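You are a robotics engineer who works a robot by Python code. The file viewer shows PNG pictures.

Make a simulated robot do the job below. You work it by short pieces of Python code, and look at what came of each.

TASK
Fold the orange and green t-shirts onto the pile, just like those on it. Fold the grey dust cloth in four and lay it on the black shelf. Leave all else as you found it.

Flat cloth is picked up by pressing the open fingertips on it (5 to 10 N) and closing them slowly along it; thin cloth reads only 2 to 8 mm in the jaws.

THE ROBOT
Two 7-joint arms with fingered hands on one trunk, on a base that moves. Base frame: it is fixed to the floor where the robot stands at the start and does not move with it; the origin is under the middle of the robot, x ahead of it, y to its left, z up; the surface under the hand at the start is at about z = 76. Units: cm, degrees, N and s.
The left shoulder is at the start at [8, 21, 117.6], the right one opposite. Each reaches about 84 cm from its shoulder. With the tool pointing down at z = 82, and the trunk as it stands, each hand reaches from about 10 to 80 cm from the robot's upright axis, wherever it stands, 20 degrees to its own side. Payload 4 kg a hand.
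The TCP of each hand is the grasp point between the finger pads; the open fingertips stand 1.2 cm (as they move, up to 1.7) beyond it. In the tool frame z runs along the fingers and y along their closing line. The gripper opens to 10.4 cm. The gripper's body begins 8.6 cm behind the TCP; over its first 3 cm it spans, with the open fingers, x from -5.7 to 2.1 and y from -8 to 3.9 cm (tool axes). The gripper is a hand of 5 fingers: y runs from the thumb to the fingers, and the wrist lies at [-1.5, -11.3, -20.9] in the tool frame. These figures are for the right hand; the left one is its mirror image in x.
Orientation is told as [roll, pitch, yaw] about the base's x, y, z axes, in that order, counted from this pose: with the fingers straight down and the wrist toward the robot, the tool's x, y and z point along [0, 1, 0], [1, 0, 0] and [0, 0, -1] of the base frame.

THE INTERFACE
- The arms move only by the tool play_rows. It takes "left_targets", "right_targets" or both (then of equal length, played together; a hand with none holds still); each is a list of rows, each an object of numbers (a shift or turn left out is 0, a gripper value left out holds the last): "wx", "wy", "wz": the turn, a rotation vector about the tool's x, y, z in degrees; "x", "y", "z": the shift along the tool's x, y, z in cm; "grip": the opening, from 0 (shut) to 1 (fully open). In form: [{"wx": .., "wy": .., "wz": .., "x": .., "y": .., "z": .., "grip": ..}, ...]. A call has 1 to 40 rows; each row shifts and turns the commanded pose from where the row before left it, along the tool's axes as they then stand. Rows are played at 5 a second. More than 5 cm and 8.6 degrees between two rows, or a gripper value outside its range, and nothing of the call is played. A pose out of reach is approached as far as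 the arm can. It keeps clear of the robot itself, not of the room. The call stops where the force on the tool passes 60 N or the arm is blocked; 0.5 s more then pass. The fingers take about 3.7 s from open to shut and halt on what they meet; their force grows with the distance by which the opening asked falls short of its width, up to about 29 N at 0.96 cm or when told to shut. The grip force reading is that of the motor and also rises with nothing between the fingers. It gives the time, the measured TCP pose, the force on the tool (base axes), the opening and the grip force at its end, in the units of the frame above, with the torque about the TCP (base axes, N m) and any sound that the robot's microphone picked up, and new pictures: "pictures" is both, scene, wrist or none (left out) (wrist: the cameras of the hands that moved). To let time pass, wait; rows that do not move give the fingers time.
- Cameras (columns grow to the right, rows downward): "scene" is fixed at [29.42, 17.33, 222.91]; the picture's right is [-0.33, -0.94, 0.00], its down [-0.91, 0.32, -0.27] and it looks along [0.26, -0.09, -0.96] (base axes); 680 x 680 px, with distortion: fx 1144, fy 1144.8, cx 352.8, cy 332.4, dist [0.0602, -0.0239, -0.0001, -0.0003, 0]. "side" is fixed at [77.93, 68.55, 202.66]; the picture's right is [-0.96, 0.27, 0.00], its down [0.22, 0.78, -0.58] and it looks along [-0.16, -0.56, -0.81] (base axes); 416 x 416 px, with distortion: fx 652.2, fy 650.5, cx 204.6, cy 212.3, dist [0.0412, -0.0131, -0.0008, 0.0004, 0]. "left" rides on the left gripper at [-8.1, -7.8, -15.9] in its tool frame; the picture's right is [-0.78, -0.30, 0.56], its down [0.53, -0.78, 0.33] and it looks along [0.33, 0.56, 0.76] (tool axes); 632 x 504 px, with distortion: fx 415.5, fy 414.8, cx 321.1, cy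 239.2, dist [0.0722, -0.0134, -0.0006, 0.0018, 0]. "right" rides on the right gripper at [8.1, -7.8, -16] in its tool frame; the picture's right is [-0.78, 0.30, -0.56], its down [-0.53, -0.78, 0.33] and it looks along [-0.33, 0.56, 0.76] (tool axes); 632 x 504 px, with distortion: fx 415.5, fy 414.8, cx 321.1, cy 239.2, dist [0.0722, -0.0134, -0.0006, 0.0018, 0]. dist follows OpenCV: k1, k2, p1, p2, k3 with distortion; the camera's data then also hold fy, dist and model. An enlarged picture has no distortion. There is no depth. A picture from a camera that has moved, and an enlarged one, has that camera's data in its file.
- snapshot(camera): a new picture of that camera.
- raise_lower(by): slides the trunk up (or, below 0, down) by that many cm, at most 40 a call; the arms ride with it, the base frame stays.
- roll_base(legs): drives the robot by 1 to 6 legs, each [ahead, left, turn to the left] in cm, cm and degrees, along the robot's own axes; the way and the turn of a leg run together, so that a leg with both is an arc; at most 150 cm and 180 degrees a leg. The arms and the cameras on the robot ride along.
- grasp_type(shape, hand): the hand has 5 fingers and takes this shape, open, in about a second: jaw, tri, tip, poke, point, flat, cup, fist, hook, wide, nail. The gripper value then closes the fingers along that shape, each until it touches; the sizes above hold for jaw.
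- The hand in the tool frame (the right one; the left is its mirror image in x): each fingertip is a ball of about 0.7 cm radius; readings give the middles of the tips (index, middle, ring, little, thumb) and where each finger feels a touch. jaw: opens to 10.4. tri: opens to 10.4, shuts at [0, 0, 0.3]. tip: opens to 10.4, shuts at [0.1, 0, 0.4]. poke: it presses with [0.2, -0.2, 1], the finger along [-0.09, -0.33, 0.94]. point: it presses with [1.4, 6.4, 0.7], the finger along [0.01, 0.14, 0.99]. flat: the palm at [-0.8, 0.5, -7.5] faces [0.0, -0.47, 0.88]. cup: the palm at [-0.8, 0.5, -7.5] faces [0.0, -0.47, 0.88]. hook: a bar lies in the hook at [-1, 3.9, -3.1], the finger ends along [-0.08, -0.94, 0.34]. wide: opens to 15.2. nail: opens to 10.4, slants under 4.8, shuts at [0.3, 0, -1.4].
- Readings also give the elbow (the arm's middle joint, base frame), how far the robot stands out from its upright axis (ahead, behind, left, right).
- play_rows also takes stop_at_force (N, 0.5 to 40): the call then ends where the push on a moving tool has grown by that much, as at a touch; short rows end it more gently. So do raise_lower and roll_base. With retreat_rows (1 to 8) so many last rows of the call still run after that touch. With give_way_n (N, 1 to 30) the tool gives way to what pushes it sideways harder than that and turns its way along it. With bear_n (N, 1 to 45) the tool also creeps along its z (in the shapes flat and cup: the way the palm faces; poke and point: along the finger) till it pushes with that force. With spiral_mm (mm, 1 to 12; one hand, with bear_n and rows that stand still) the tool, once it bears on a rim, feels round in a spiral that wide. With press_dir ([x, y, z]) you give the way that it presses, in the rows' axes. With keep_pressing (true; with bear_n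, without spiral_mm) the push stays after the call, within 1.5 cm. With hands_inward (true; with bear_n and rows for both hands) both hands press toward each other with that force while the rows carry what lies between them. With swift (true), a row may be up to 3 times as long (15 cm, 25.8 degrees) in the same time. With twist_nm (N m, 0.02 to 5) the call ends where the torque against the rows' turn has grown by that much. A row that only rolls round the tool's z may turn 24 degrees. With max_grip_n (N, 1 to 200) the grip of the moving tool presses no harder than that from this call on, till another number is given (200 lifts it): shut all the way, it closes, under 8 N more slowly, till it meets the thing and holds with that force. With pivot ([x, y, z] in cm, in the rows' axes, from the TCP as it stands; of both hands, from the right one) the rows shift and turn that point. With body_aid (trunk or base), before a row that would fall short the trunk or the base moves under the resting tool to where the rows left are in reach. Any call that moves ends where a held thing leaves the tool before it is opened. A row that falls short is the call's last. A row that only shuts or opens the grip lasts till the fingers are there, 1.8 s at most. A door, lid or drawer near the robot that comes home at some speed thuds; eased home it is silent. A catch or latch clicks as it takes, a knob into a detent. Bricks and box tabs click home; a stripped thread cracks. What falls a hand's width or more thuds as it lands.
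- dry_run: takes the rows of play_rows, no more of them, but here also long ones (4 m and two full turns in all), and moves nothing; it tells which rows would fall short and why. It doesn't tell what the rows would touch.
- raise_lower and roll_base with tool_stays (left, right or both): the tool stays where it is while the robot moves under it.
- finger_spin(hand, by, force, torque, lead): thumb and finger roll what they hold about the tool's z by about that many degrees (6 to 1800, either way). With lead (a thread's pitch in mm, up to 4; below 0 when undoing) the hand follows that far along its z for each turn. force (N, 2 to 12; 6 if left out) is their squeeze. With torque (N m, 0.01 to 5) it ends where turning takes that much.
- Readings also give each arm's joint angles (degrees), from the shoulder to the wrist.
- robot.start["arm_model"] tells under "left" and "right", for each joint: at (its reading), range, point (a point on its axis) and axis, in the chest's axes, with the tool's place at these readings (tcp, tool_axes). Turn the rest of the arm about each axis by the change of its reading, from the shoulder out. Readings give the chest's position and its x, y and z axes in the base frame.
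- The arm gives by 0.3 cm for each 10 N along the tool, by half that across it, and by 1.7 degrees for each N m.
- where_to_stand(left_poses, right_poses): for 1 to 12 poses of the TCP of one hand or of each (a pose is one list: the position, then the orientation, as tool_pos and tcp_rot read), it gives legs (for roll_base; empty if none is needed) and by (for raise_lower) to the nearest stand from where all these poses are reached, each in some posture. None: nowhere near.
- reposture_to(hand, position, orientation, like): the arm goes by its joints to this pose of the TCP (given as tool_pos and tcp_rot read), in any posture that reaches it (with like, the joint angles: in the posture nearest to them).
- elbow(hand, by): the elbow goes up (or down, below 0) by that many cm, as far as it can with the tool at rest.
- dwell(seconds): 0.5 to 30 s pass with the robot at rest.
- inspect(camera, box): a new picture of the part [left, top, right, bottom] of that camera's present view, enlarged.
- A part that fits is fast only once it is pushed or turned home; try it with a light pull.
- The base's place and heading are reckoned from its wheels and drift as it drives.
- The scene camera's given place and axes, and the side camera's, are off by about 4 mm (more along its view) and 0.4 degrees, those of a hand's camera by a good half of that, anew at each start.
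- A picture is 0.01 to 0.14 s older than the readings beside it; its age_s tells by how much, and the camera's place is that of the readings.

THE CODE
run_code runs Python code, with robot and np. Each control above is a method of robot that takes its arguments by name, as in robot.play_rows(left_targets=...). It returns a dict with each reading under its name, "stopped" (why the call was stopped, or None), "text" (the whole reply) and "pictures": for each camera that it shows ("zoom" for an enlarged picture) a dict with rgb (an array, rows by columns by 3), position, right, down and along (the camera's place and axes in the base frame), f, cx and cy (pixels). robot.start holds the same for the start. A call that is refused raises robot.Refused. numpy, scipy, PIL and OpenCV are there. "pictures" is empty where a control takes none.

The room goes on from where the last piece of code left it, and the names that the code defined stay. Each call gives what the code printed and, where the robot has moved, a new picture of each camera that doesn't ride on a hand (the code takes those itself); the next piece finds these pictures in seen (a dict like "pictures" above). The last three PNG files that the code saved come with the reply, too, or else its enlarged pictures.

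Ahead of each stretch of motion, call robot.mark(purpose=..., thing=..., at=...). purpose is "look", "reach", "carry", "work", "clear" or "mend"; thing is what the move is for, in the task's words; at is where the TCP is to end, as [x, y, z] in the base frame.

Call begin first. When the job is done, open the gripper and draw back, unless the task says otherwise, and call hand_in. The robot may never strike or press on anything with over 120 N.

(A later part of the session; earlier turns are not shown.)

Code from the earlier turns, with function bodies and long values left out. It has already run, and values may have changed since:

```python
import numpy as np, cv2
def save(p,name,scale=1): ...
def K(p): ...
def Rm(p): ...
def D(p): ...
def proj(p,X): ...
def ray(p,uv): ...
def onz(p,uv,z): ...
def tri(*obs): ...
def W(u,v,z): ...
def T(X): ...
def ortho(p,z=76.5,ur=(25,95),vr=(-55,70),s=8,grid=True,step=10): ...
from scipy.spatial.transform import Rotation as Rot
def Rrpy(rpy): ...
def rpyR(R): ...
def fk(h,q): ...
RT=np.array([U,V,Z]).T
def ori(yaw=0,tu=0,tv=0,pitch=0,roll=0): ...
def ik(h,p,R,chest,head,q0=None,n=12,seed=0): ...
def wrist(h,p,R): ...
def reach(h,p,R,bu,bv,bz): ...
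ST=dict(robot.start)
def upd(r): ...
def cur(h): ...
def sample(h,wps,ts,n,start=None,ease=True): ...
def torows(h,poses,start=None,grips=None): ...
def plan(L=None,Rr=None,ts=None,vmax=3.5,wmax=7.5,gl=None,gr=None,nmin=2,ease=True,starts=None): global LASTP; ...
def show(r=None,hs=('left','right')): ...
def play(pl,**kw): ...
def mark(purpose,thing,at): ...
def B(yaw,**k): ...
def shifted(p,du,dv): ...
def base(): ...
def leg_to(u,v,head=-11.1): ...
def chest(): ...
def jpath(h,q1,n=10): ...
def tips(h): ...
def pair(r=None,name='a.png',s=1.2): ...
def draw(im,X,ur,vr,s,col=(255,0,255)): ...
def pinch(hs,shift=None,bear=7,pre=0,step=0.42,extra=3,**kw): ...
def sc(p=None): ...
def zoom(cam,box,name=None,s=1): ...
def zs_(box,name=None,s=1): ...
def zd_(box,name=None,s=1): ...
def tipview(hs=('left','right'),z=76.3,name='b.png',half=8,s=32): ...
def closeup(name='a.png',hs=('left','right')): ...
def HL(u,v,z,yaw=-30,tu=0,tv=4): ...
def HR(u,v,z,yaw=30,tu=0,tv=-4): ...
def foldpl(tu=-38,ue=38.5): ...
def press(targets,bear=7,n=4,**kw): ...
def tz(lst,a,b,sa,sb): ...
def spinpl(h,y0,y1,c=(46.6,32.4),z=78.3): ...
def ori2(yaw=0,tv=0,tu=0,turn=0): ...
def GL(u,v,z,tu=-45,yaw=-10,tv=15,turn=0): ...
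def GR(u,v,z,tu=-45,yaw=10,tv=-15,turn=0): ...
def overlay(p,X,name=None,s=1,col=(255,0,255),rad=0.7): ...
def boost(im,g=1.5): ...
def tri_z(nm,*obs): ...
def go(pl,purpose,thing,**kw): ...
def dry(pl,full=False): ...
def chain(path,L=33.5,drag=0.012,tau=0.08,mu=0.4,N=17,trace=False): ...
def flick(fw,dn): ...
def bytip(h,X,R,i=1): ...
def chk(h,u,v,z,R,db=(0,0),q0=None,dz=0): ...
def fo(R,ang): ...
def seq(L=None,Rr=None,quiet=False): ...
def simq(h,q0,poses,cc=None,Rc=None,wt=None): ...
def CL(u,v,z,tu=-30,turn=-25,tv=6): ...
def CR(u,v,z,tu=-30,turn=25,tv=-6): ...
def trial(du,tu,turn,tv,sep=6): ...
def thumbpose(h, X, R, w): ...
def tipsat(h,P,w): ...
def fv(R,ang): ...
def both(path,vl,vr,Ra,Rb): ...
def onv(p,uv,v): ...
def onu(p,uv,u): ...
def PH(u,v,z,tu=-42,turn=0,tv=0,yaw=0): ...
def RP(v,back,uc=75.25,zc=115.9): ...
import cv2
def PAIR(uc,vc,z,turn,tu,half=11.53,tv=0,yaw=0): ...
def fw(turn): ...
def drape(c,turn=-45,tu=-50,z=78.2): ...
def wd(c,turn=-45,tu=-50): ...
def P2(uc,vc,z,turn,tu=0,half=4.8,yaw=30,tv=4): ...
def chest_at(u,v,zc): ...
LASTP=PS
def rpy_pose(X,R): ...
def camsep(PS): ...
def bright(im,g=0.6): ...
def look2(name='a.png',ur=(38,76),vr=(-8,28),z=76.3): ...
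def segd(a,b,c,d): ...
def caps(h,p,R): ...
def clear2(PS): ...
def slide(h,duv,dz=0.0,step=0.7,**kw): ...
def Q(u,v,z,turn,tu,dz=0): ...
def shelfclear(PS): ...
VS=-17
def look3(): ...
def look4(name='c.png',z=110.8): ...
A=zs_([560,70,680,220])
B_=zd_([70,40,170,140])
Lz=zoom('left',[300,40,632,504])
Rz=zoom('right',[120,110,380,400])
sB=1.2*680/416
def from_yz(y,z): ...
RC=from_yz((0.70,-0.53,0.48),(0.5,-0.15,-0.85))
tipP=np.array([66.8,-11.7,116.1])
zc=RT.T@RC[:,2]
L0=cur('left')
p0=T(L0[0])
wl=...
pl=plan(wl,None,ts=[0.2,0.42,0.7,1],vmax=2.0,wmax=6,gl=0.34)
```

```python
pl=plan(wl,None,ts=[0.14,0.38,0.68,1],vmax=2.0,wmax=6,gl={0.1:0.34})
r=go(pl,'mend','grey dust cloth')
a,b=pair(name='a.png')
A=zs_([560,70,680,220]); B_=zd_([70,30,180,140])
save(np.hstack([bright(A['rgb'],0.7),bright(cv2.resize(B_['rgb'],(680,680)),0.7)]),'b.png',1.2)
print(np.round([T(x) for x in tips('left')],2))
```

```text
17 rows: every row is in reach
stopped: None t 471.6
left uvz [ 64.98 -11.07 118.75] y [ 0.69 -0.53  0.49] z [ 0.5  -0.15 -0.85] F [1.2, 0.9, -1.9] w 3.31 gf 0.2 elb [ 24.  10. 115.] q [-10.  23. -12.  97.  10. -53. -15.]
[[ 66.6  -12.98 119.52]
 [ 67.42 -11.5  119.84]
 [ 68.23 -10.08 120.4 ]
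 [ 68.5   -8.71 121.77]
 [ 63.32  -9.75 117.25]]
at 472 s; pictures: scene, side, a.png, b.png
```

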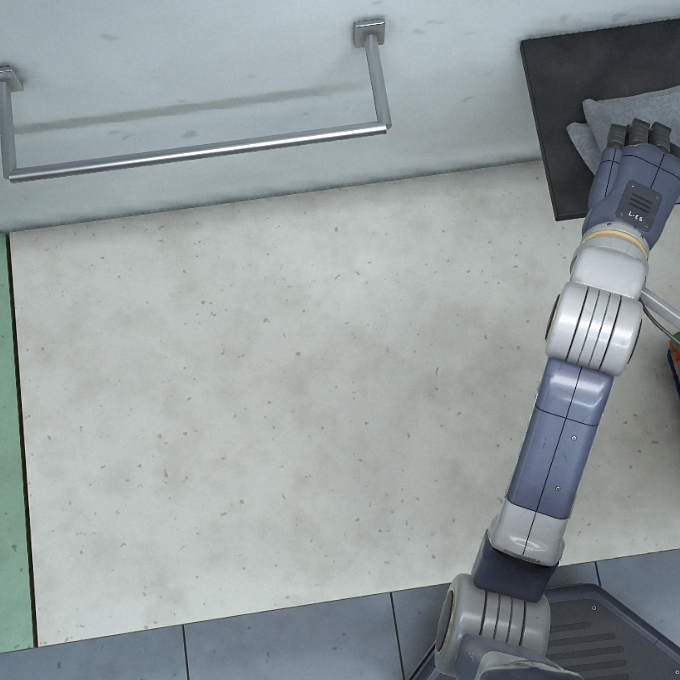

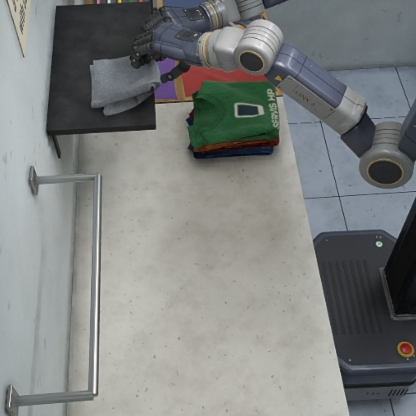

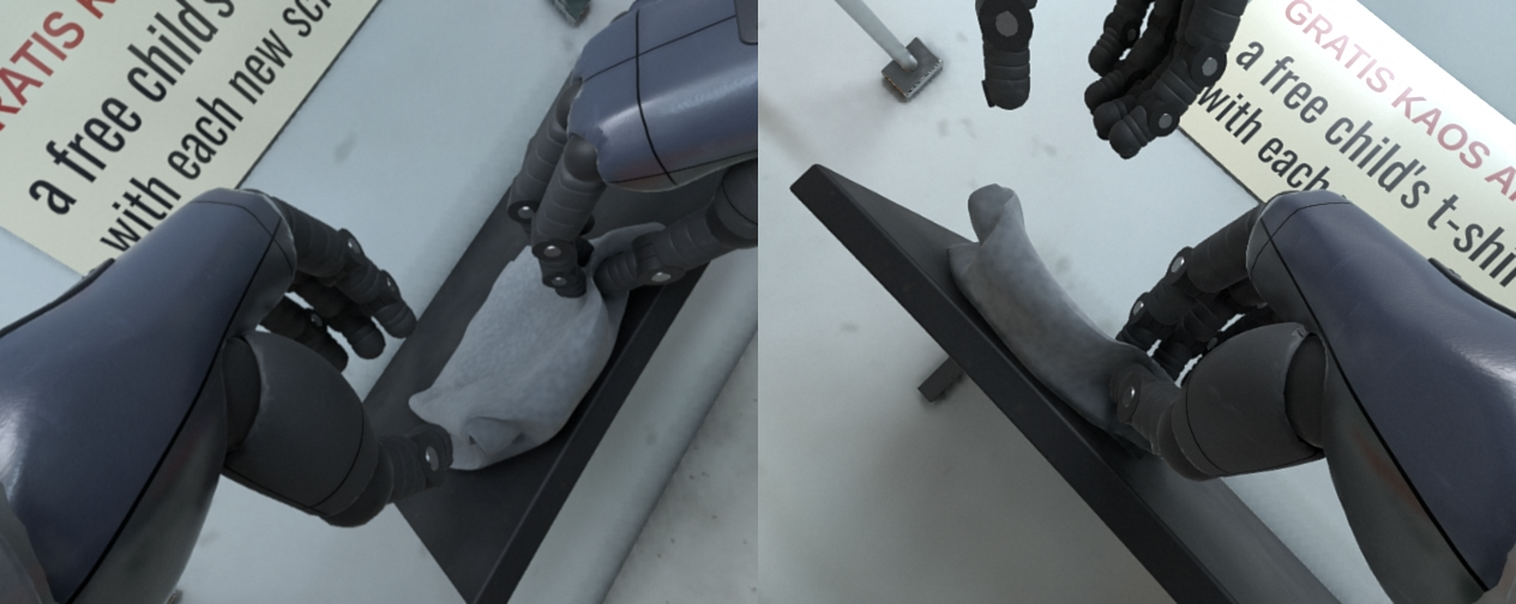

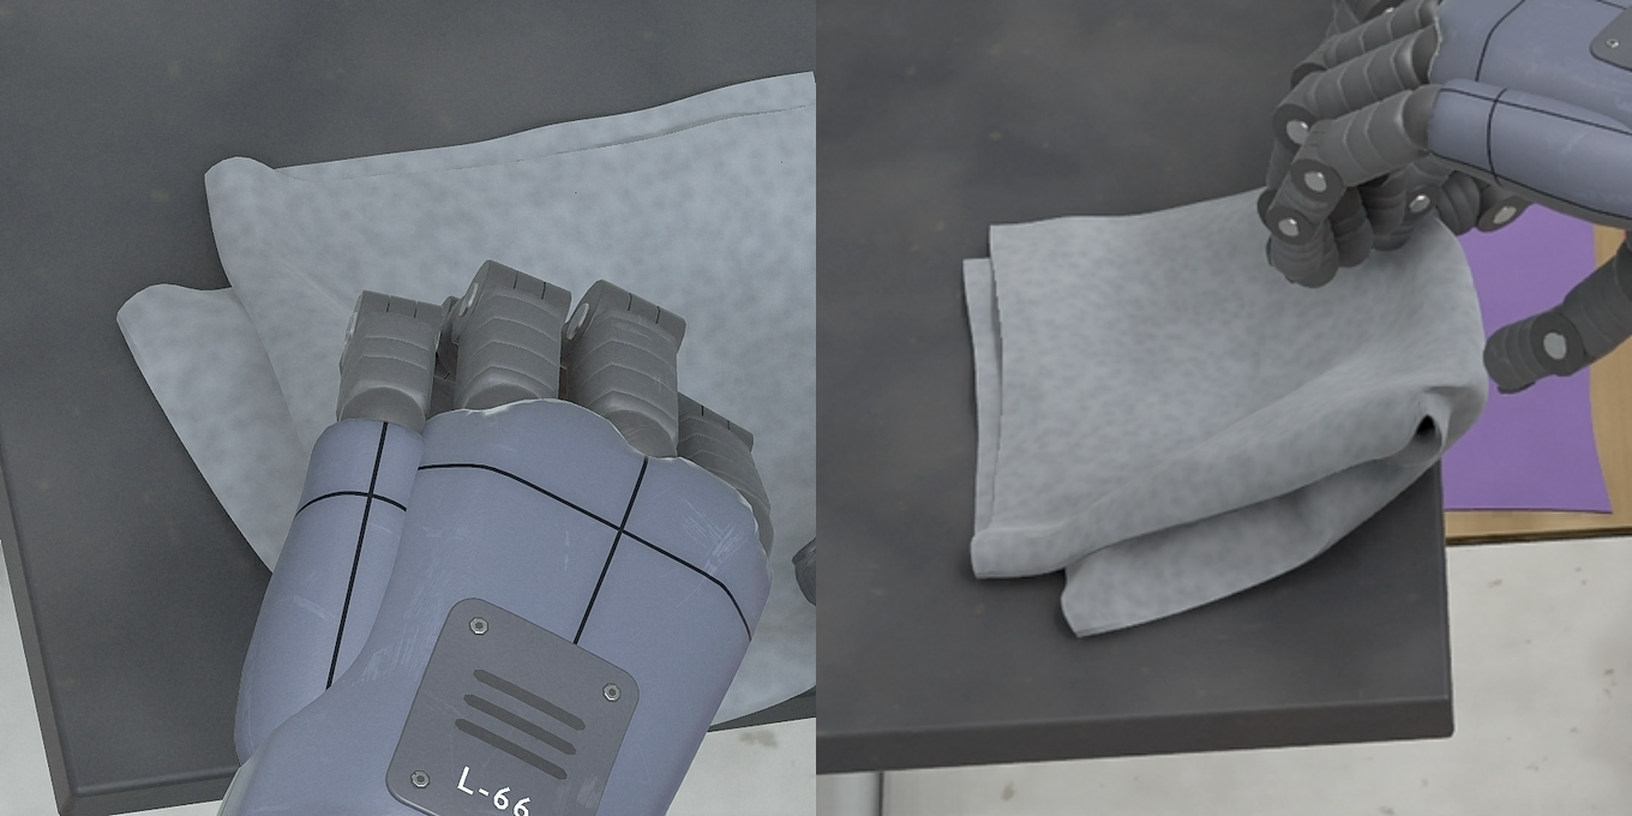

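```python
Lz=zoom('left',[330,300,480,420]); Rz=zoom('right',[140,130,290,280])
save(np.hstack([bright(Lz['rgb'],0.5),bright(Rz['rgb'],0.5)]),'a.png',1.25)
print(T(tri((a,np.array([472,440])/1.2),(B_,np.array([1425-816,420])/sB))[0]), T(tri((a,np.array([472,428])/1.2),(b,np.array([997-758,188])/1.2))[0]))
look4('b.png')
```

```text
[ 65.41 -10.99 114.01] [ 65.09 -11.36 114.46]
at 472 s; pictures: a.png, b.png
```

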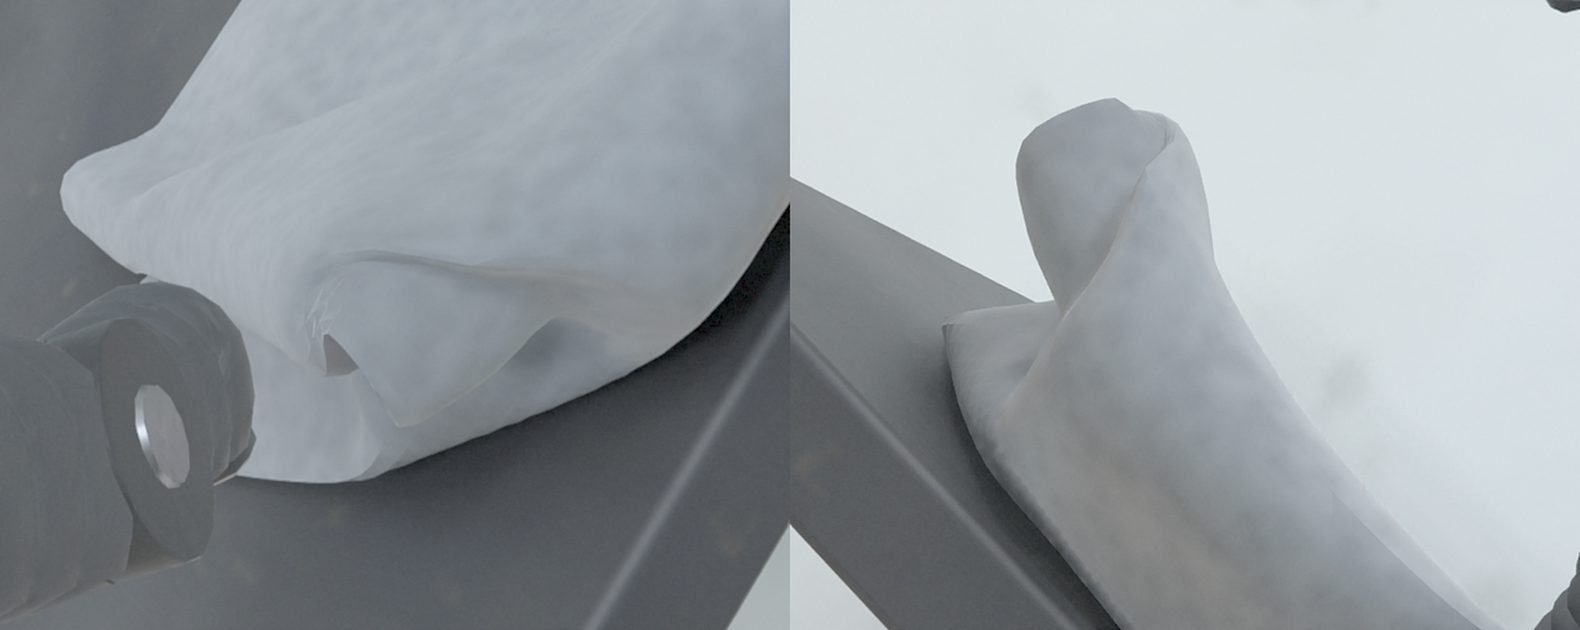

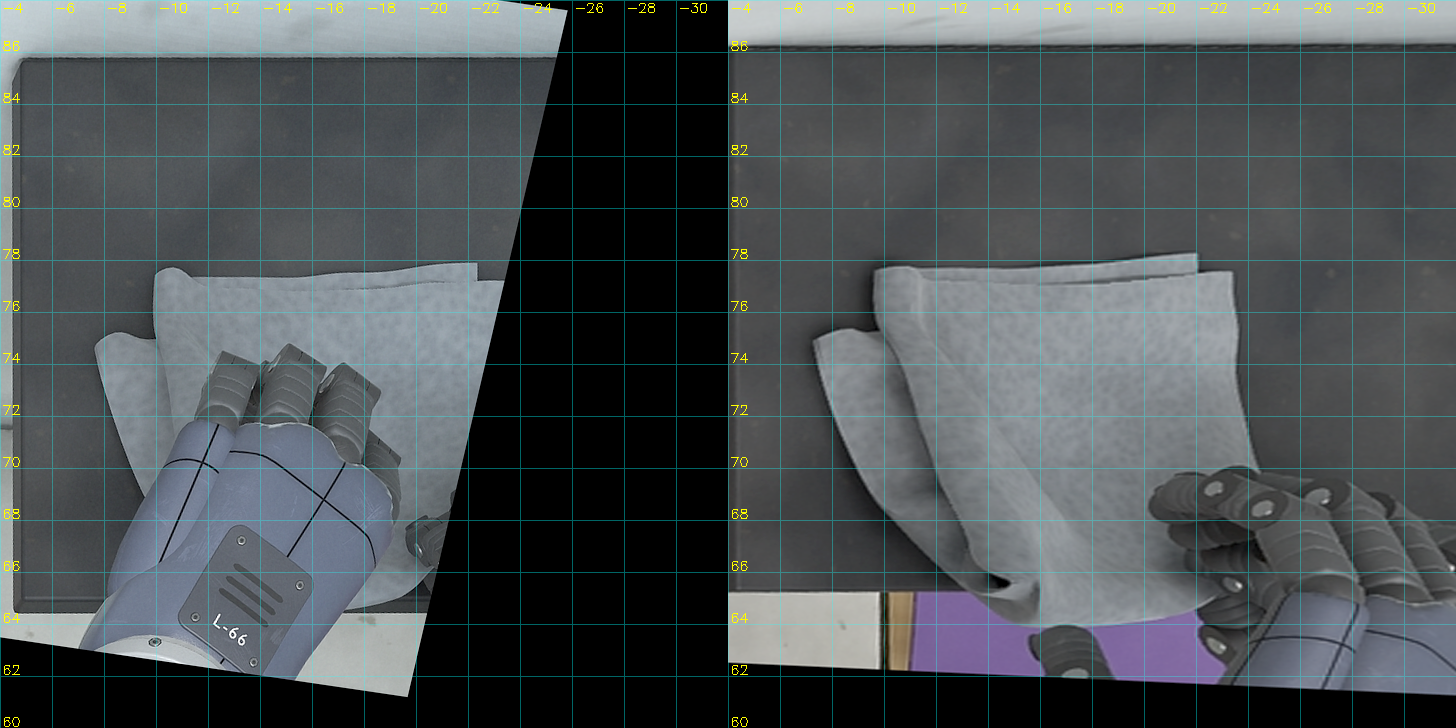

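```python
RD=ori2(-32,1,1,0)
Ph=thumbpose('left',(73.9,-8.55,113.2),RD,2.0)
print(T(Ph[0]),tipsat('left',Ph,2.0))
wl=[(W(71,-9.6,118),Rot.from_matrix([cur('left')[1],RD]).mean(weights=[1,1.6]).as_matrix()),Ph]
pl=plan(wl,None,vmax=2.0,wmax=6,gl=0.195)
print(clear2({'left':LASTP['left'],'right':[cur('right')]*len(LASTP['left'])}))
print(np.round([tipsat('left',P,2.5)[2] for P in LASTP['left']],1))
r=go(pl,'mend','grey dust cloth')
a,b=pair(name='a.png')
tipview(hs=('left',),z=110.9,name='b.png',half=8,s=45)
print(np.round([T(x) for x in tips('left')],2))
B_=zd_([70,50,160,140]); save(bright(B_['rgb'],0.6),'c.png',2)
```

```text
[ 75.43  -9.5  113.44] [[ 76.55 -10.92 113.05]
 [ 77.45  -9.47 113.  ]
 [ 73.9   -8.55 113.2 ]]
5.722636039661625
[[ 64.6  -9.7 117.6]
 [ 65.8  -9.4 117.6]
 [ 67.2  -9.  117.6]
 [ 68.6  -8.7 117.5]
 [ 69.9  -8.4 117.2]
 [ 71.2  -8.3 116.4]
 [ 72.3  -8.3 115.2]
 [ 73.1  -8.3 114.1]
 [ 73.7  -8.4 113.2]]
9 rows: every row is in reach
stopped: None t 473.8
left uvz [ 75.49  -9.58 113.48] y [ 0.85 -0.53 -0.01] z [-0.02 -0.02 -1.  ] F [-0.2, 1.2, 0.1] w 2.16 gf 0.1 elb [ 39.   7. 126.] q [-10.  60.  -8.  43.  19. -67. -16.]
[[ 76.62 -11.01 113.1 ]
 [ 77.48  -9.59 112.99]
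 [ 78.5   -8.13 113.39]
 [ 79.46  -6.96 114.52]
 [ 73.91  -8.64 113.19]]
at 474 s; pictures: scene, side, a.png, b.png, c.png
```

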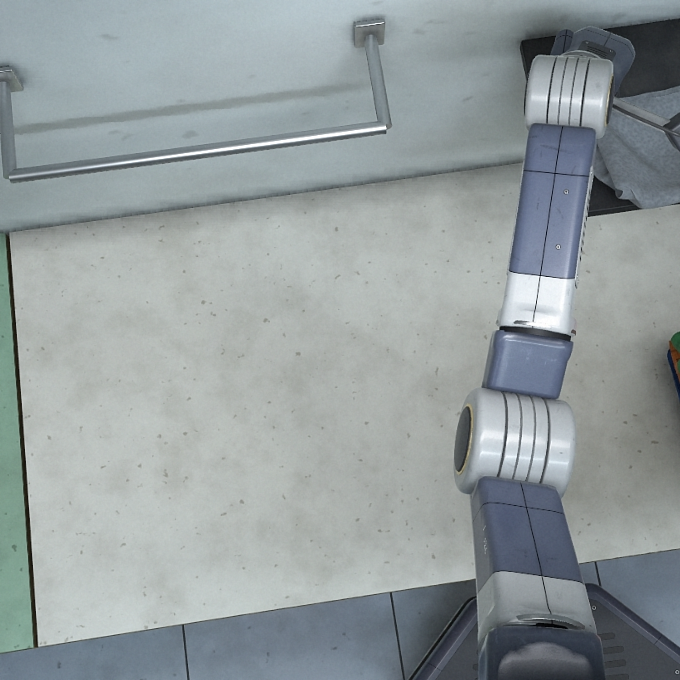

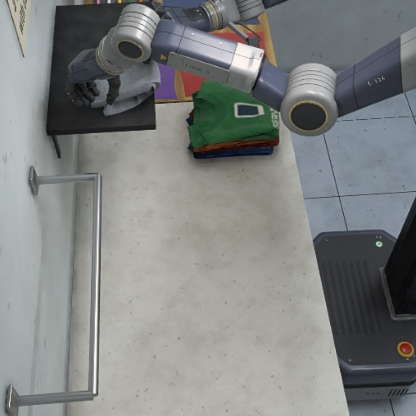

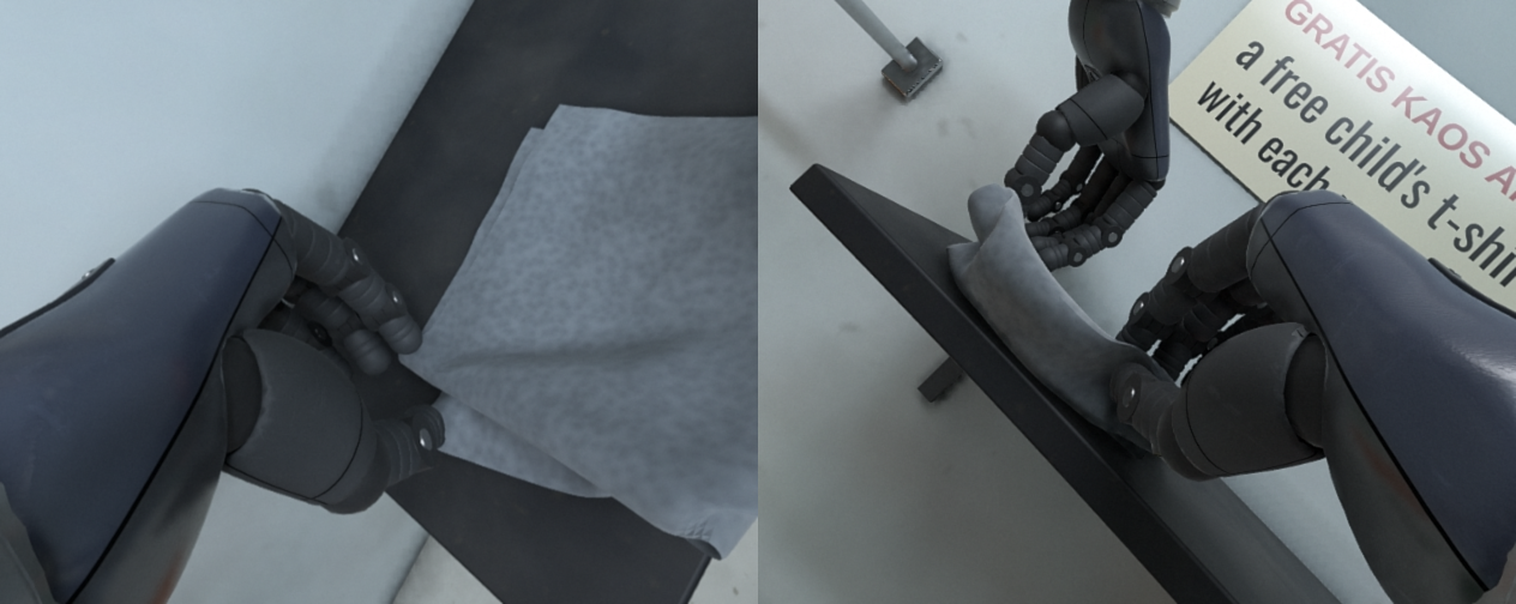

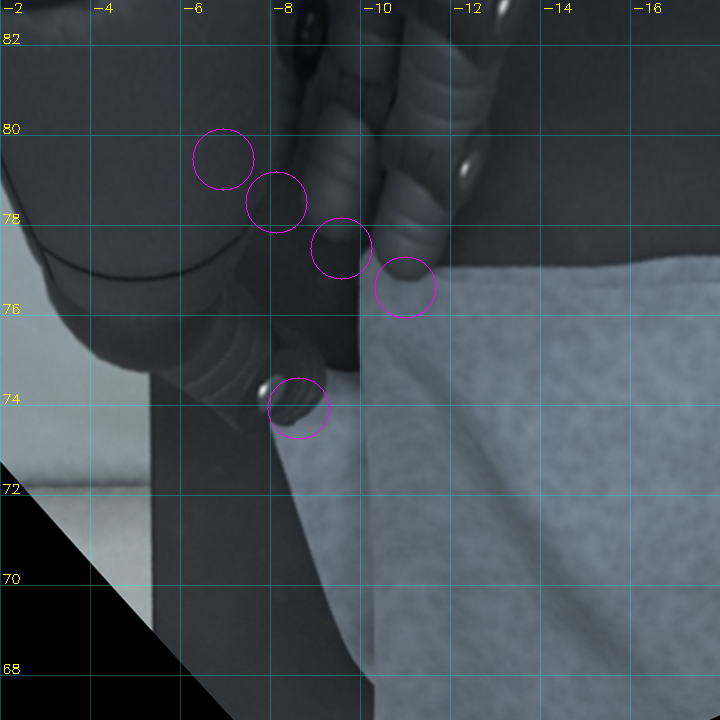

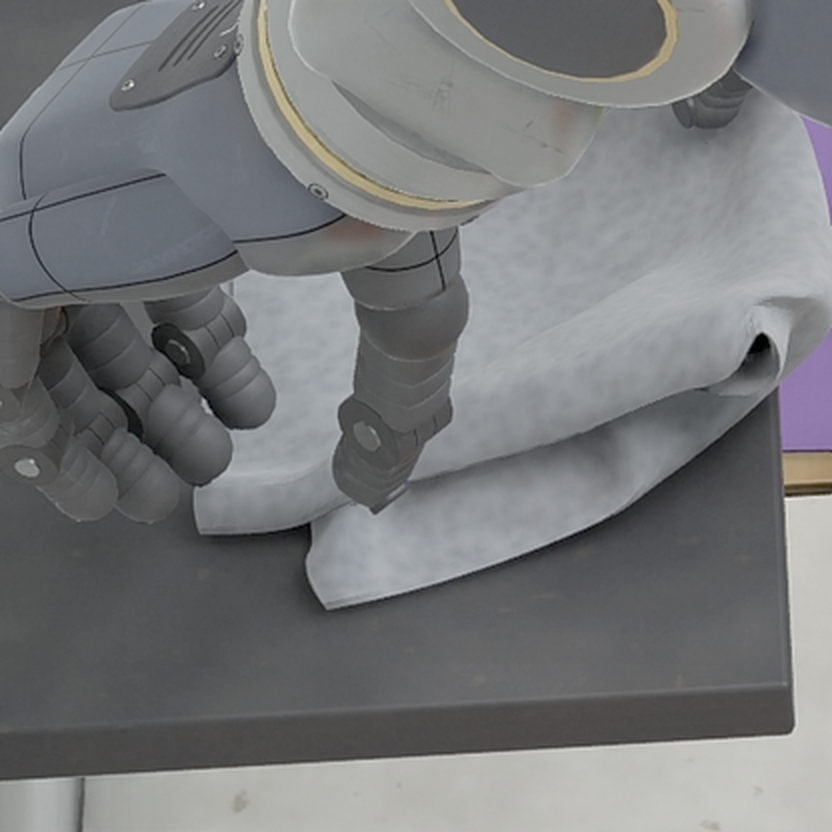

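```python
r=press({'left':W(75.42,-9.68,111.3)},bear=6,n=3)
print(np.round([T(x) for x in tips('left')],2), r.get('left_touch'), r.get('left_mean force'))
p,R=cur('left'); w0=ST['left_grip_width']
n=6; rows=[dict(grip=float(max(0,2.05*(1-(i+1)/n))/10.4),y=-1.2/n) for i in range(n)]+[{}]*2
mark('mend','grey dust cloth',p-R[:,1]*1.2)
r=upd(robot.play_rows(left_targets=rows,bear_n=6,max_grip_n=9)); show(r,['left'])
print(np.round([T(x) for x in tips('left')],2), r.get('left_touch'), r.get('left_mean force'))
a,b=pair(name='a.png')
look4('b.png')
B_=zd_([70,50,160,140]); save(bright(B_['rgb'],0.6),'c.png',2)
```

```text
stopped: None t 475.4
left uvz [ 75.45  -9.67 111.32] y [ 0.85 -0.53  0.01] z [-0.01 -0.03 -1.  ] F [-1.4, 1.6, 7.7] w 1.84 gf 0.2 elb [ 39.   7. 126.] q [-10.  58.  -8.  41.  19. -63. -17.]
[[ 76.48 -11.12 110.92]
 [ 77.45  -9.69 110.85]
 [ 78.46  -8.23 111.26]
 [ 79.41  -7.05 112.39]
 [ 73.88  -8.74 111.01]] None [-1.3, 1.55, 9.5]
stopped: None t 477.4
left uvz [ 74.56  -9.21 111.25] y [ 0.85 -0.53  0.01] z [-0.01 -0.03 -1.  ] F [2.5, -2.1, 6.6] w 1.04 gf 8.8 elb [ 38.   7. 124.] q [-10.  56.  -8.  46.  19. -65. -17.]
[[ 75.1  -10.28 110.91]
 [ 76.05  -8.86 110.96]
 [ 76.79  -7.34 111.12]
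 [ 77.73  -6.06 112.37]
 [ 73.96  -8.95 111.22]] None [2.53, -2.07, 6.38]
at 478 s; pictures: scene, side, a.png, b.png, c.png
```

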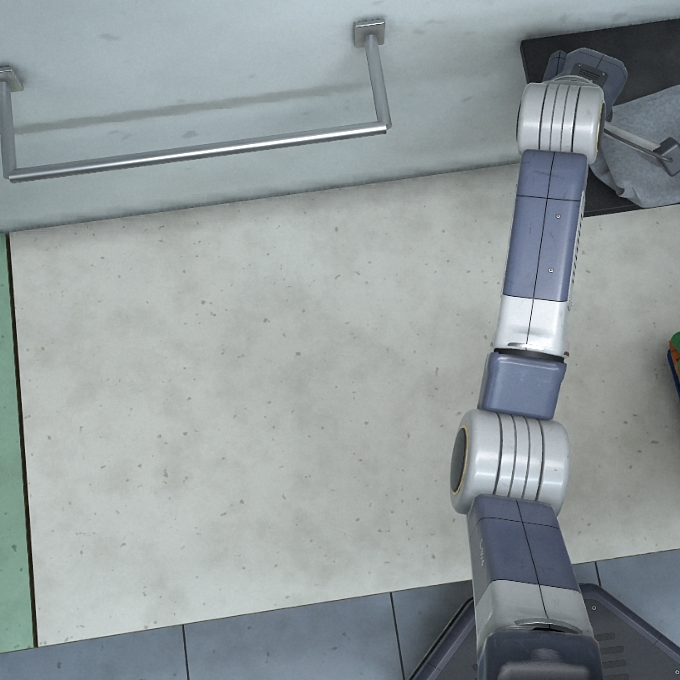

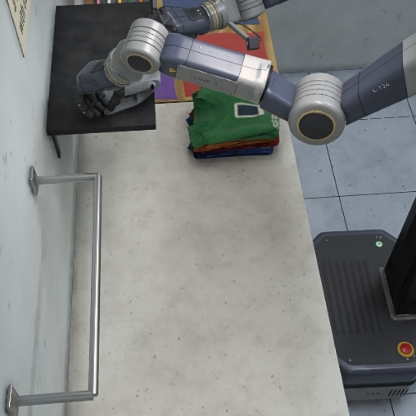

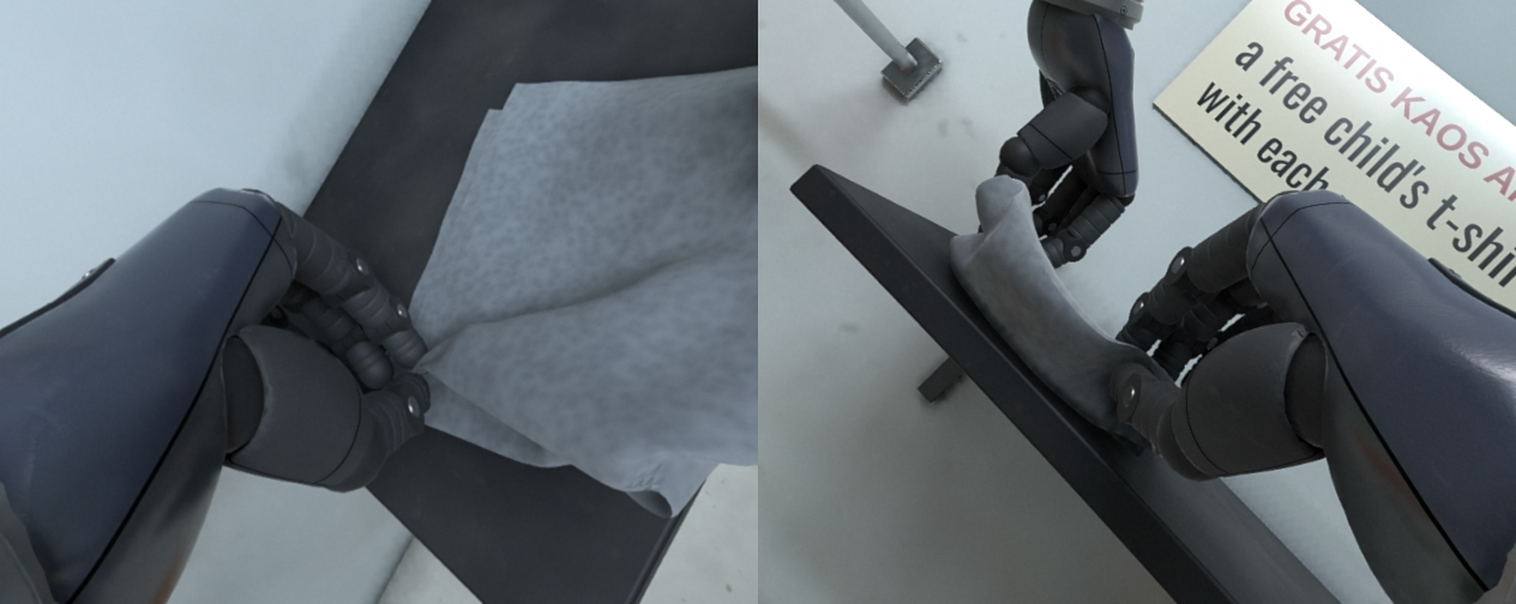

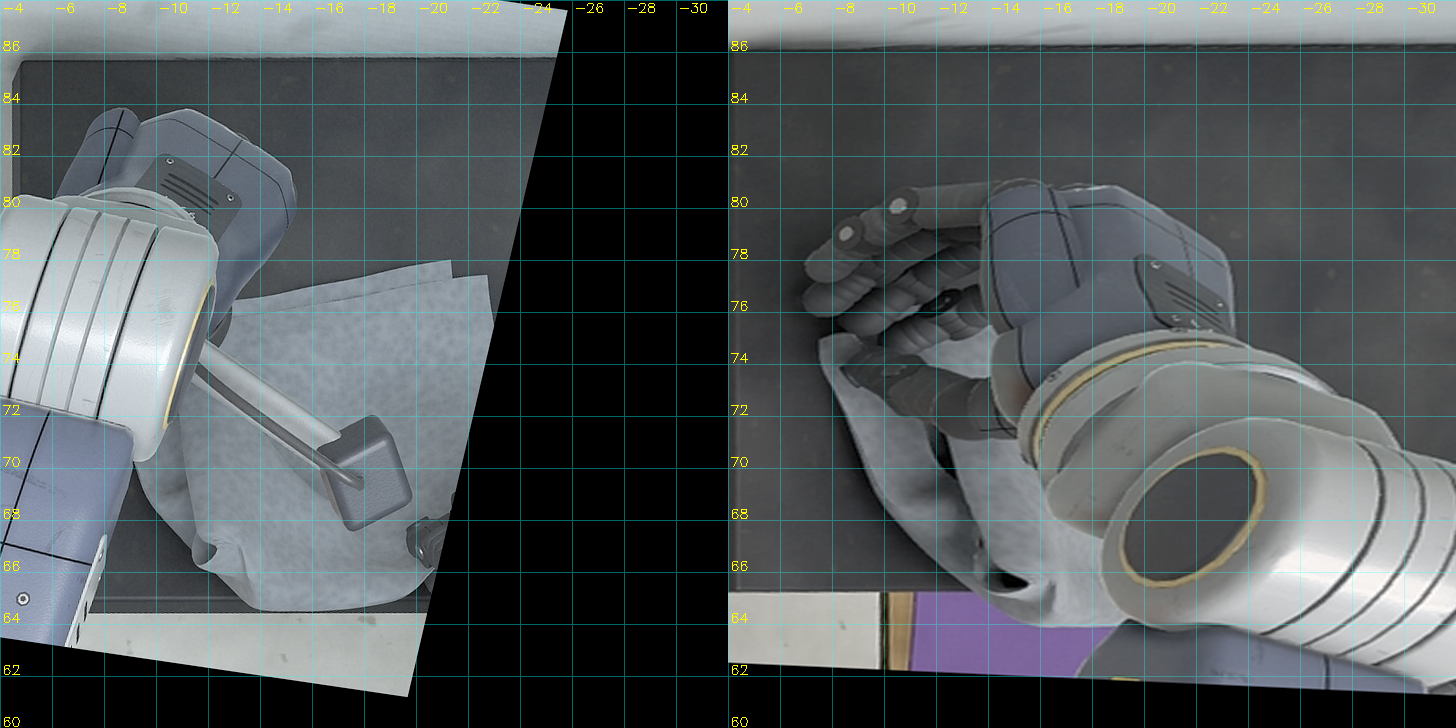

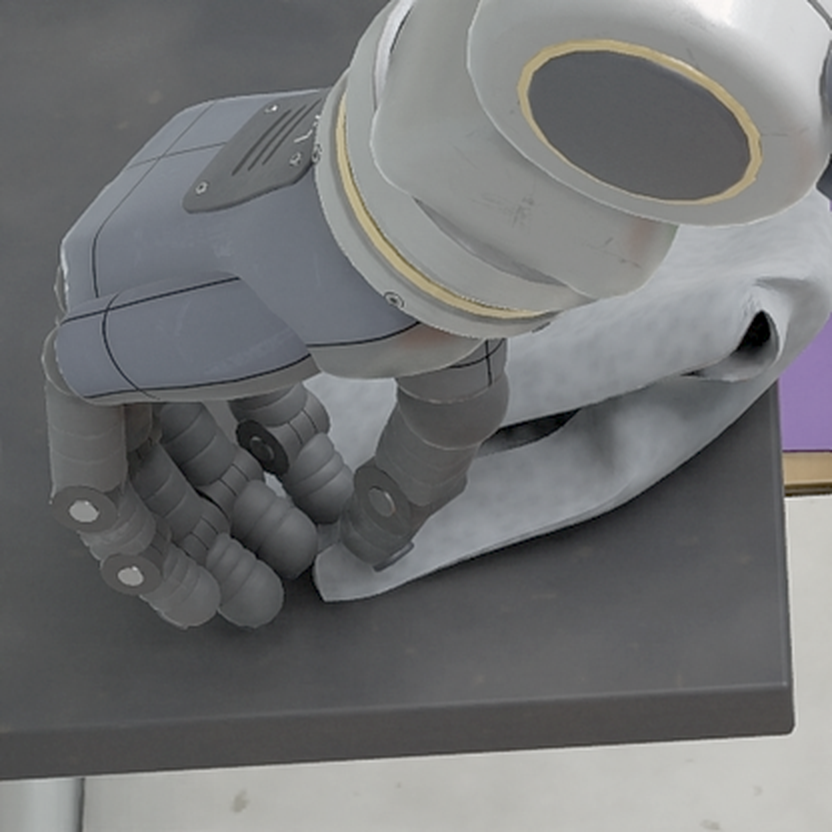

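```python
pL,RLc=cur('left'); pR,RRc=cur('right')
Lt=(pL+W(4.1,-1.2,0.12)-W(0,0,0), fv(RLc,0) if False else RT@Rot.from_euler('y',-6,degrees=True).as_matrix()@RT.T@RLc)
Rt=Q(68.5,VS+0.7,112.3,-3,-52)[1]; Rt=(W(68.5,-20.3,112.3),Rt[1])
pl=plan([Lt],[Rt],vmax=0.7,wmax=3)
print(clear2(LASTP), tipsat('left',Lt,0.3), tipsat('left',(pL,RLc),0.3), max(T(x)[0]+r for a_,b_,r in caps('left',*Lt) for x in (a_,b_)))
r=dry(pl)
```

```text
7.743814884766429 [[ 79.09 -11.38 111.04]
 [ 80.    -9.94 111.08]
 [ 77.88  -9.91 111.03]] [[ 74.96 -10.18 110.88]
 [ 75.86  -8.74 110.82]
 [ 73.75  -8.71 110.99]] 83.63160121691688
8 rows: every row is in reach
at 478 s; pictures: scene, side
```

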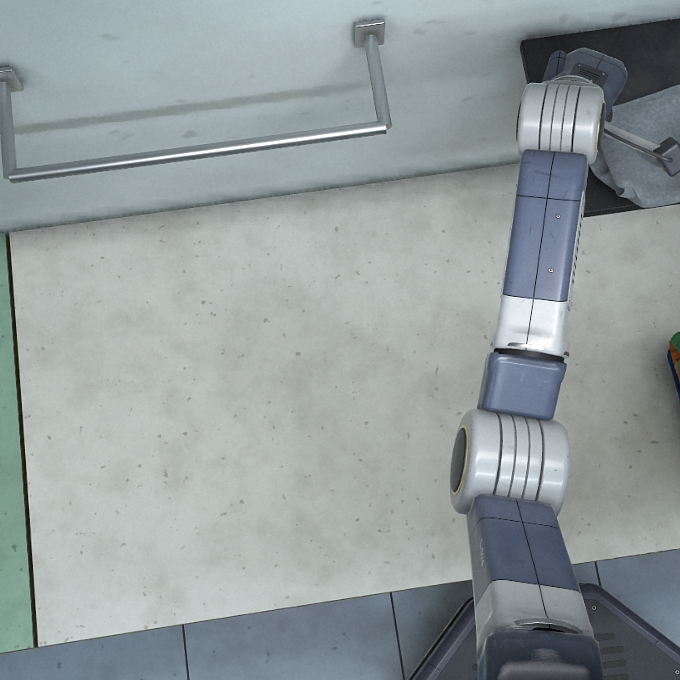

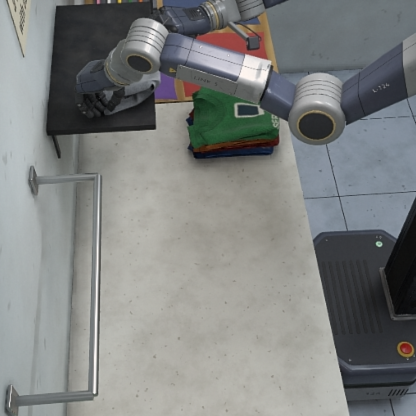

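```python
Lt=(Lt[0]-np.array([0,0,0.1]),Lt[1])
pl=plan([Lt],[Rt],vmax=0.7,wmax=3)
r=go(pl,'carry','grey dust cloth')
a,b=pair(name='a.png')
look4('b.png')
B_=zd_([45,30,165,140]); save(bright(B_['rgb'],0.6),'c.png',2)
```

```text
8 rows: every row is in reach
stopped: None t 480.3
left uvz [ 78.45 -10.29 111.2 ] y [ 0.84 -0.53  0.09] z [ 0.09 -0.03 -1.  ] F [-2.2, 3.4, 7.0] w 0.94 gf 9.0 elb [ 39.   6. 127.] q [-11.  61.  -8.  34.  19. -54. -19.]
right uvz [ 68.55 -20.25 112.31] y [0.53 0.34 0.78] z [ 0.78  0.17 -0.6 ] F [3.3, -0.5, 1.4] w 0.95 gf 11.8 elb [ 19. -40. 115.] q [ 52.  21. -74.  83. -25.  -0.  36.]
at 480 s; pictures: scene, side, a.png, b.png, c.png
```

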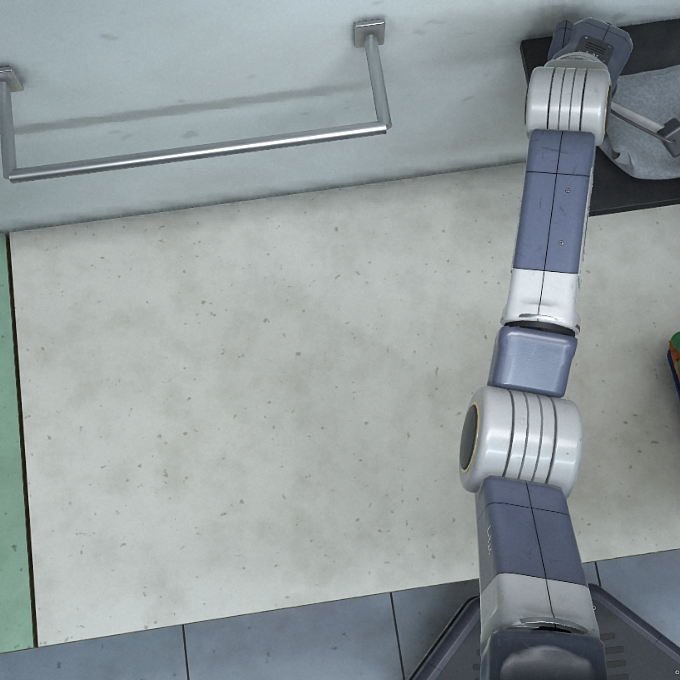

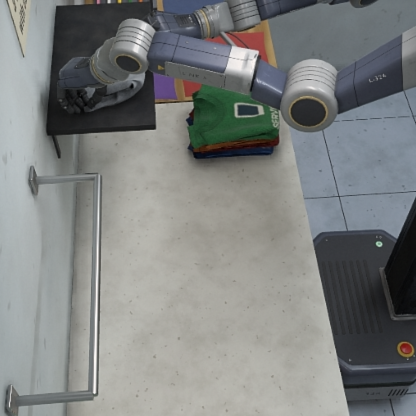

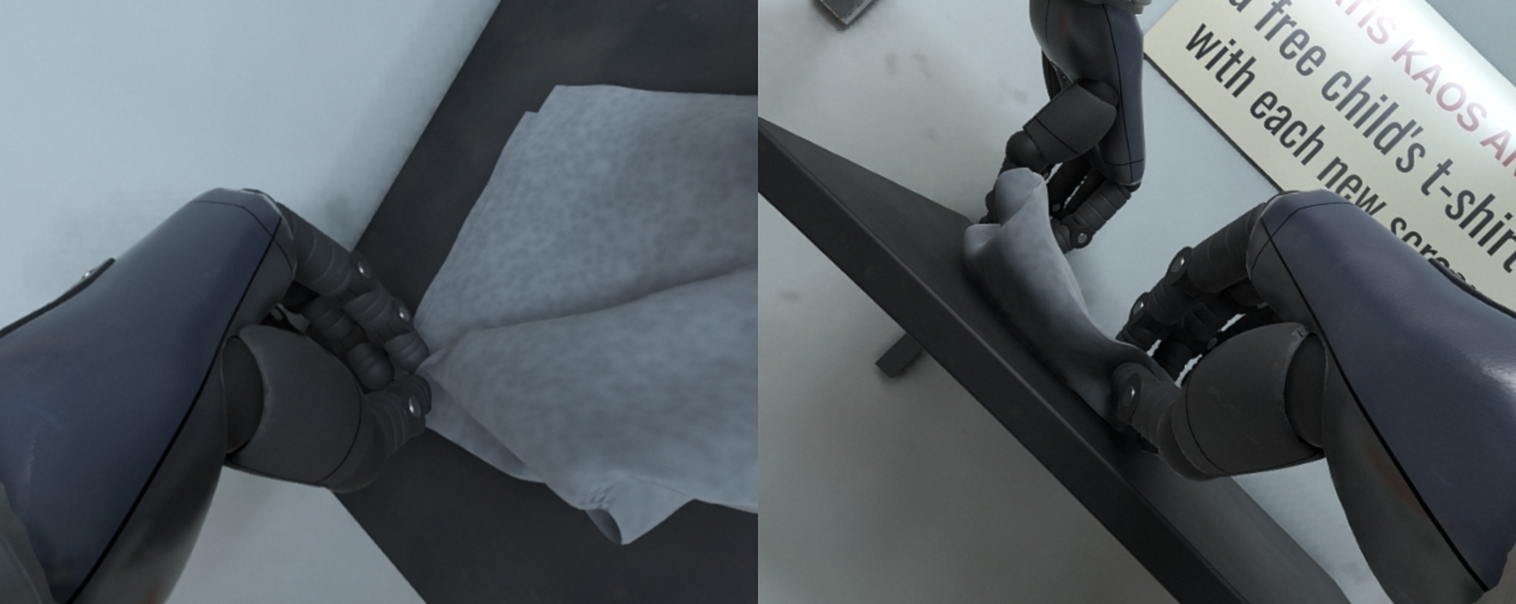

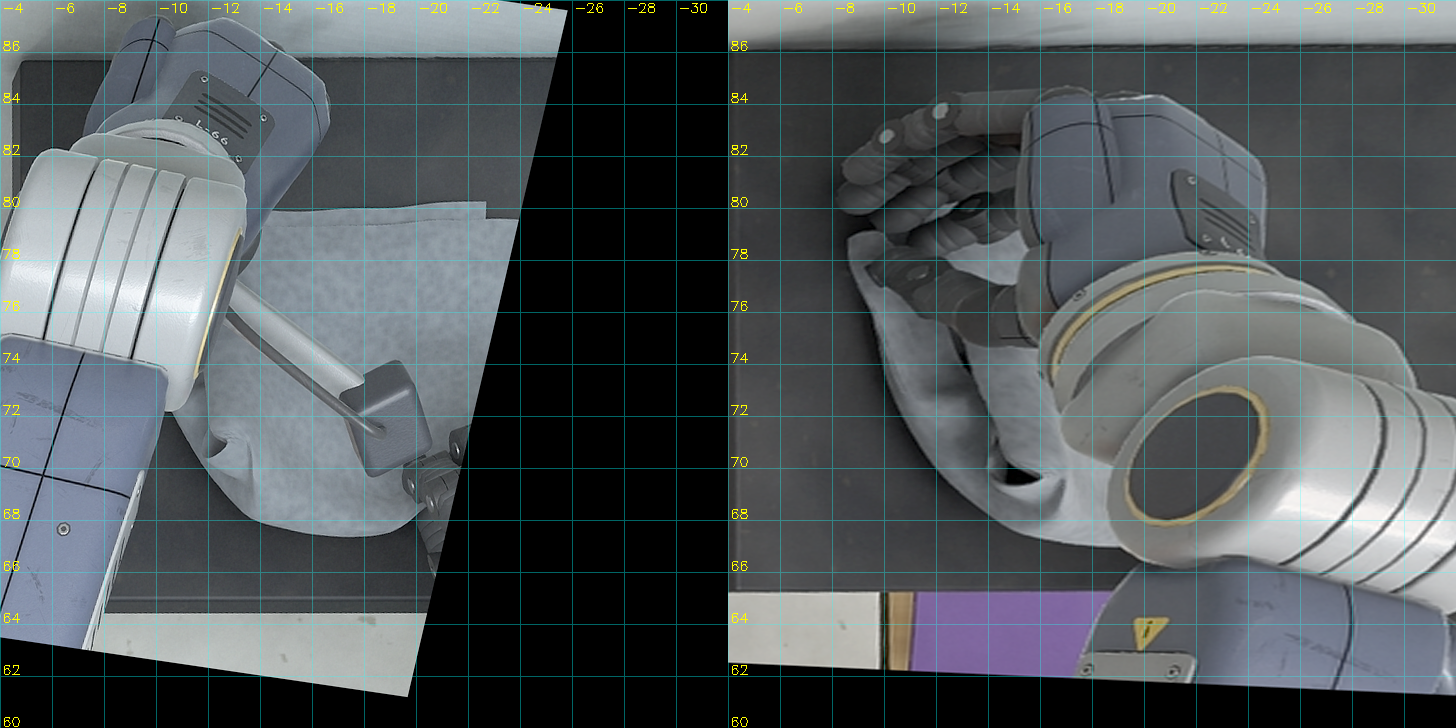

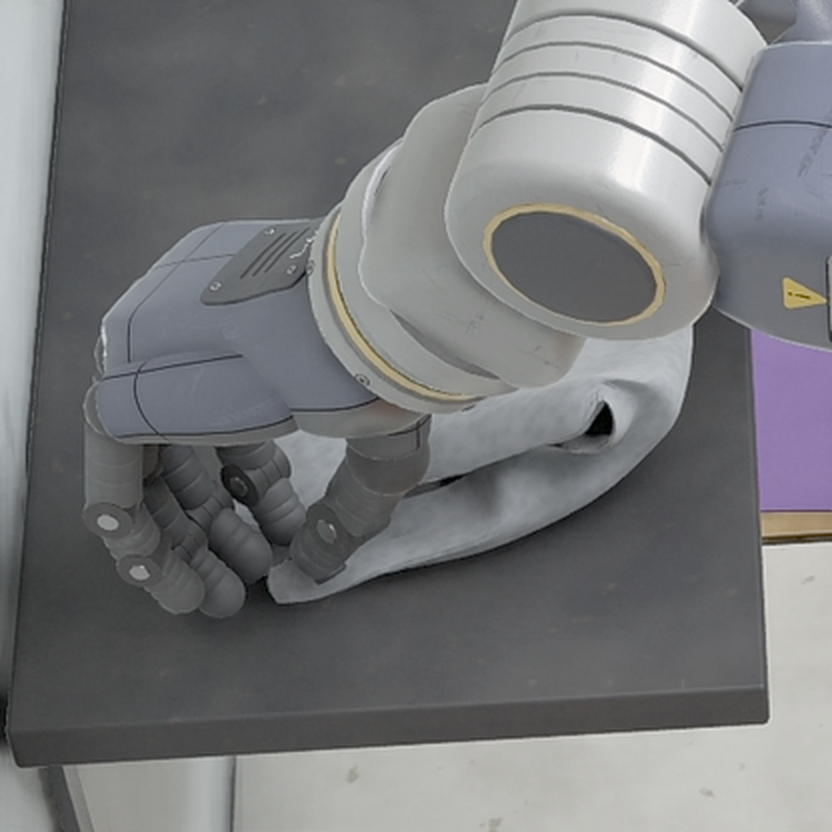

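```python
pR,RRc=cur('right'); p0=T(pR)
poses=[(W(p0[0],p0[1],p0[2]+k),RRc) for k in (0.15,0.3,0.4,0.45)]
pl2=plan(None,[(W(p0[0]-2.2,p0[1]-0.6,p0[2]+0.5),RRc),(W(p0[0]-5.5,p0[1]-0.5,p0[2]+2.0),RRc)],vmax=1.3,starts={'right':poses[-1]})
LASTP={'right':poses+LASTP['right']}
pl={'right_targets':torows('right',LASTP['right'],None,{0:0.3})}
r=go(pl,'clear','grey dust cloth')
a,b=pair(name='a.png')
look4('b.png')
B_=zd_([45,30,165,140]); save(bright(B_['rgb'],0.6),'c.png',2)
```

```text
10 rows: every row is in reach
stopped: None t 482.8
right uvz [ 63.06 -20.7  114.33] y [0.53 0.34 0.78] z [ 0.78  0.17 -0.61] F [4.7, -1.3, 0.7] w 3.19 gf 0.0 elb [ 14. -42. 115.] q [  79.   21. -101.   97.  -24.   -5.   35.]
at 483 s; pictures: scene, side, a.png, b.png, c.png
```

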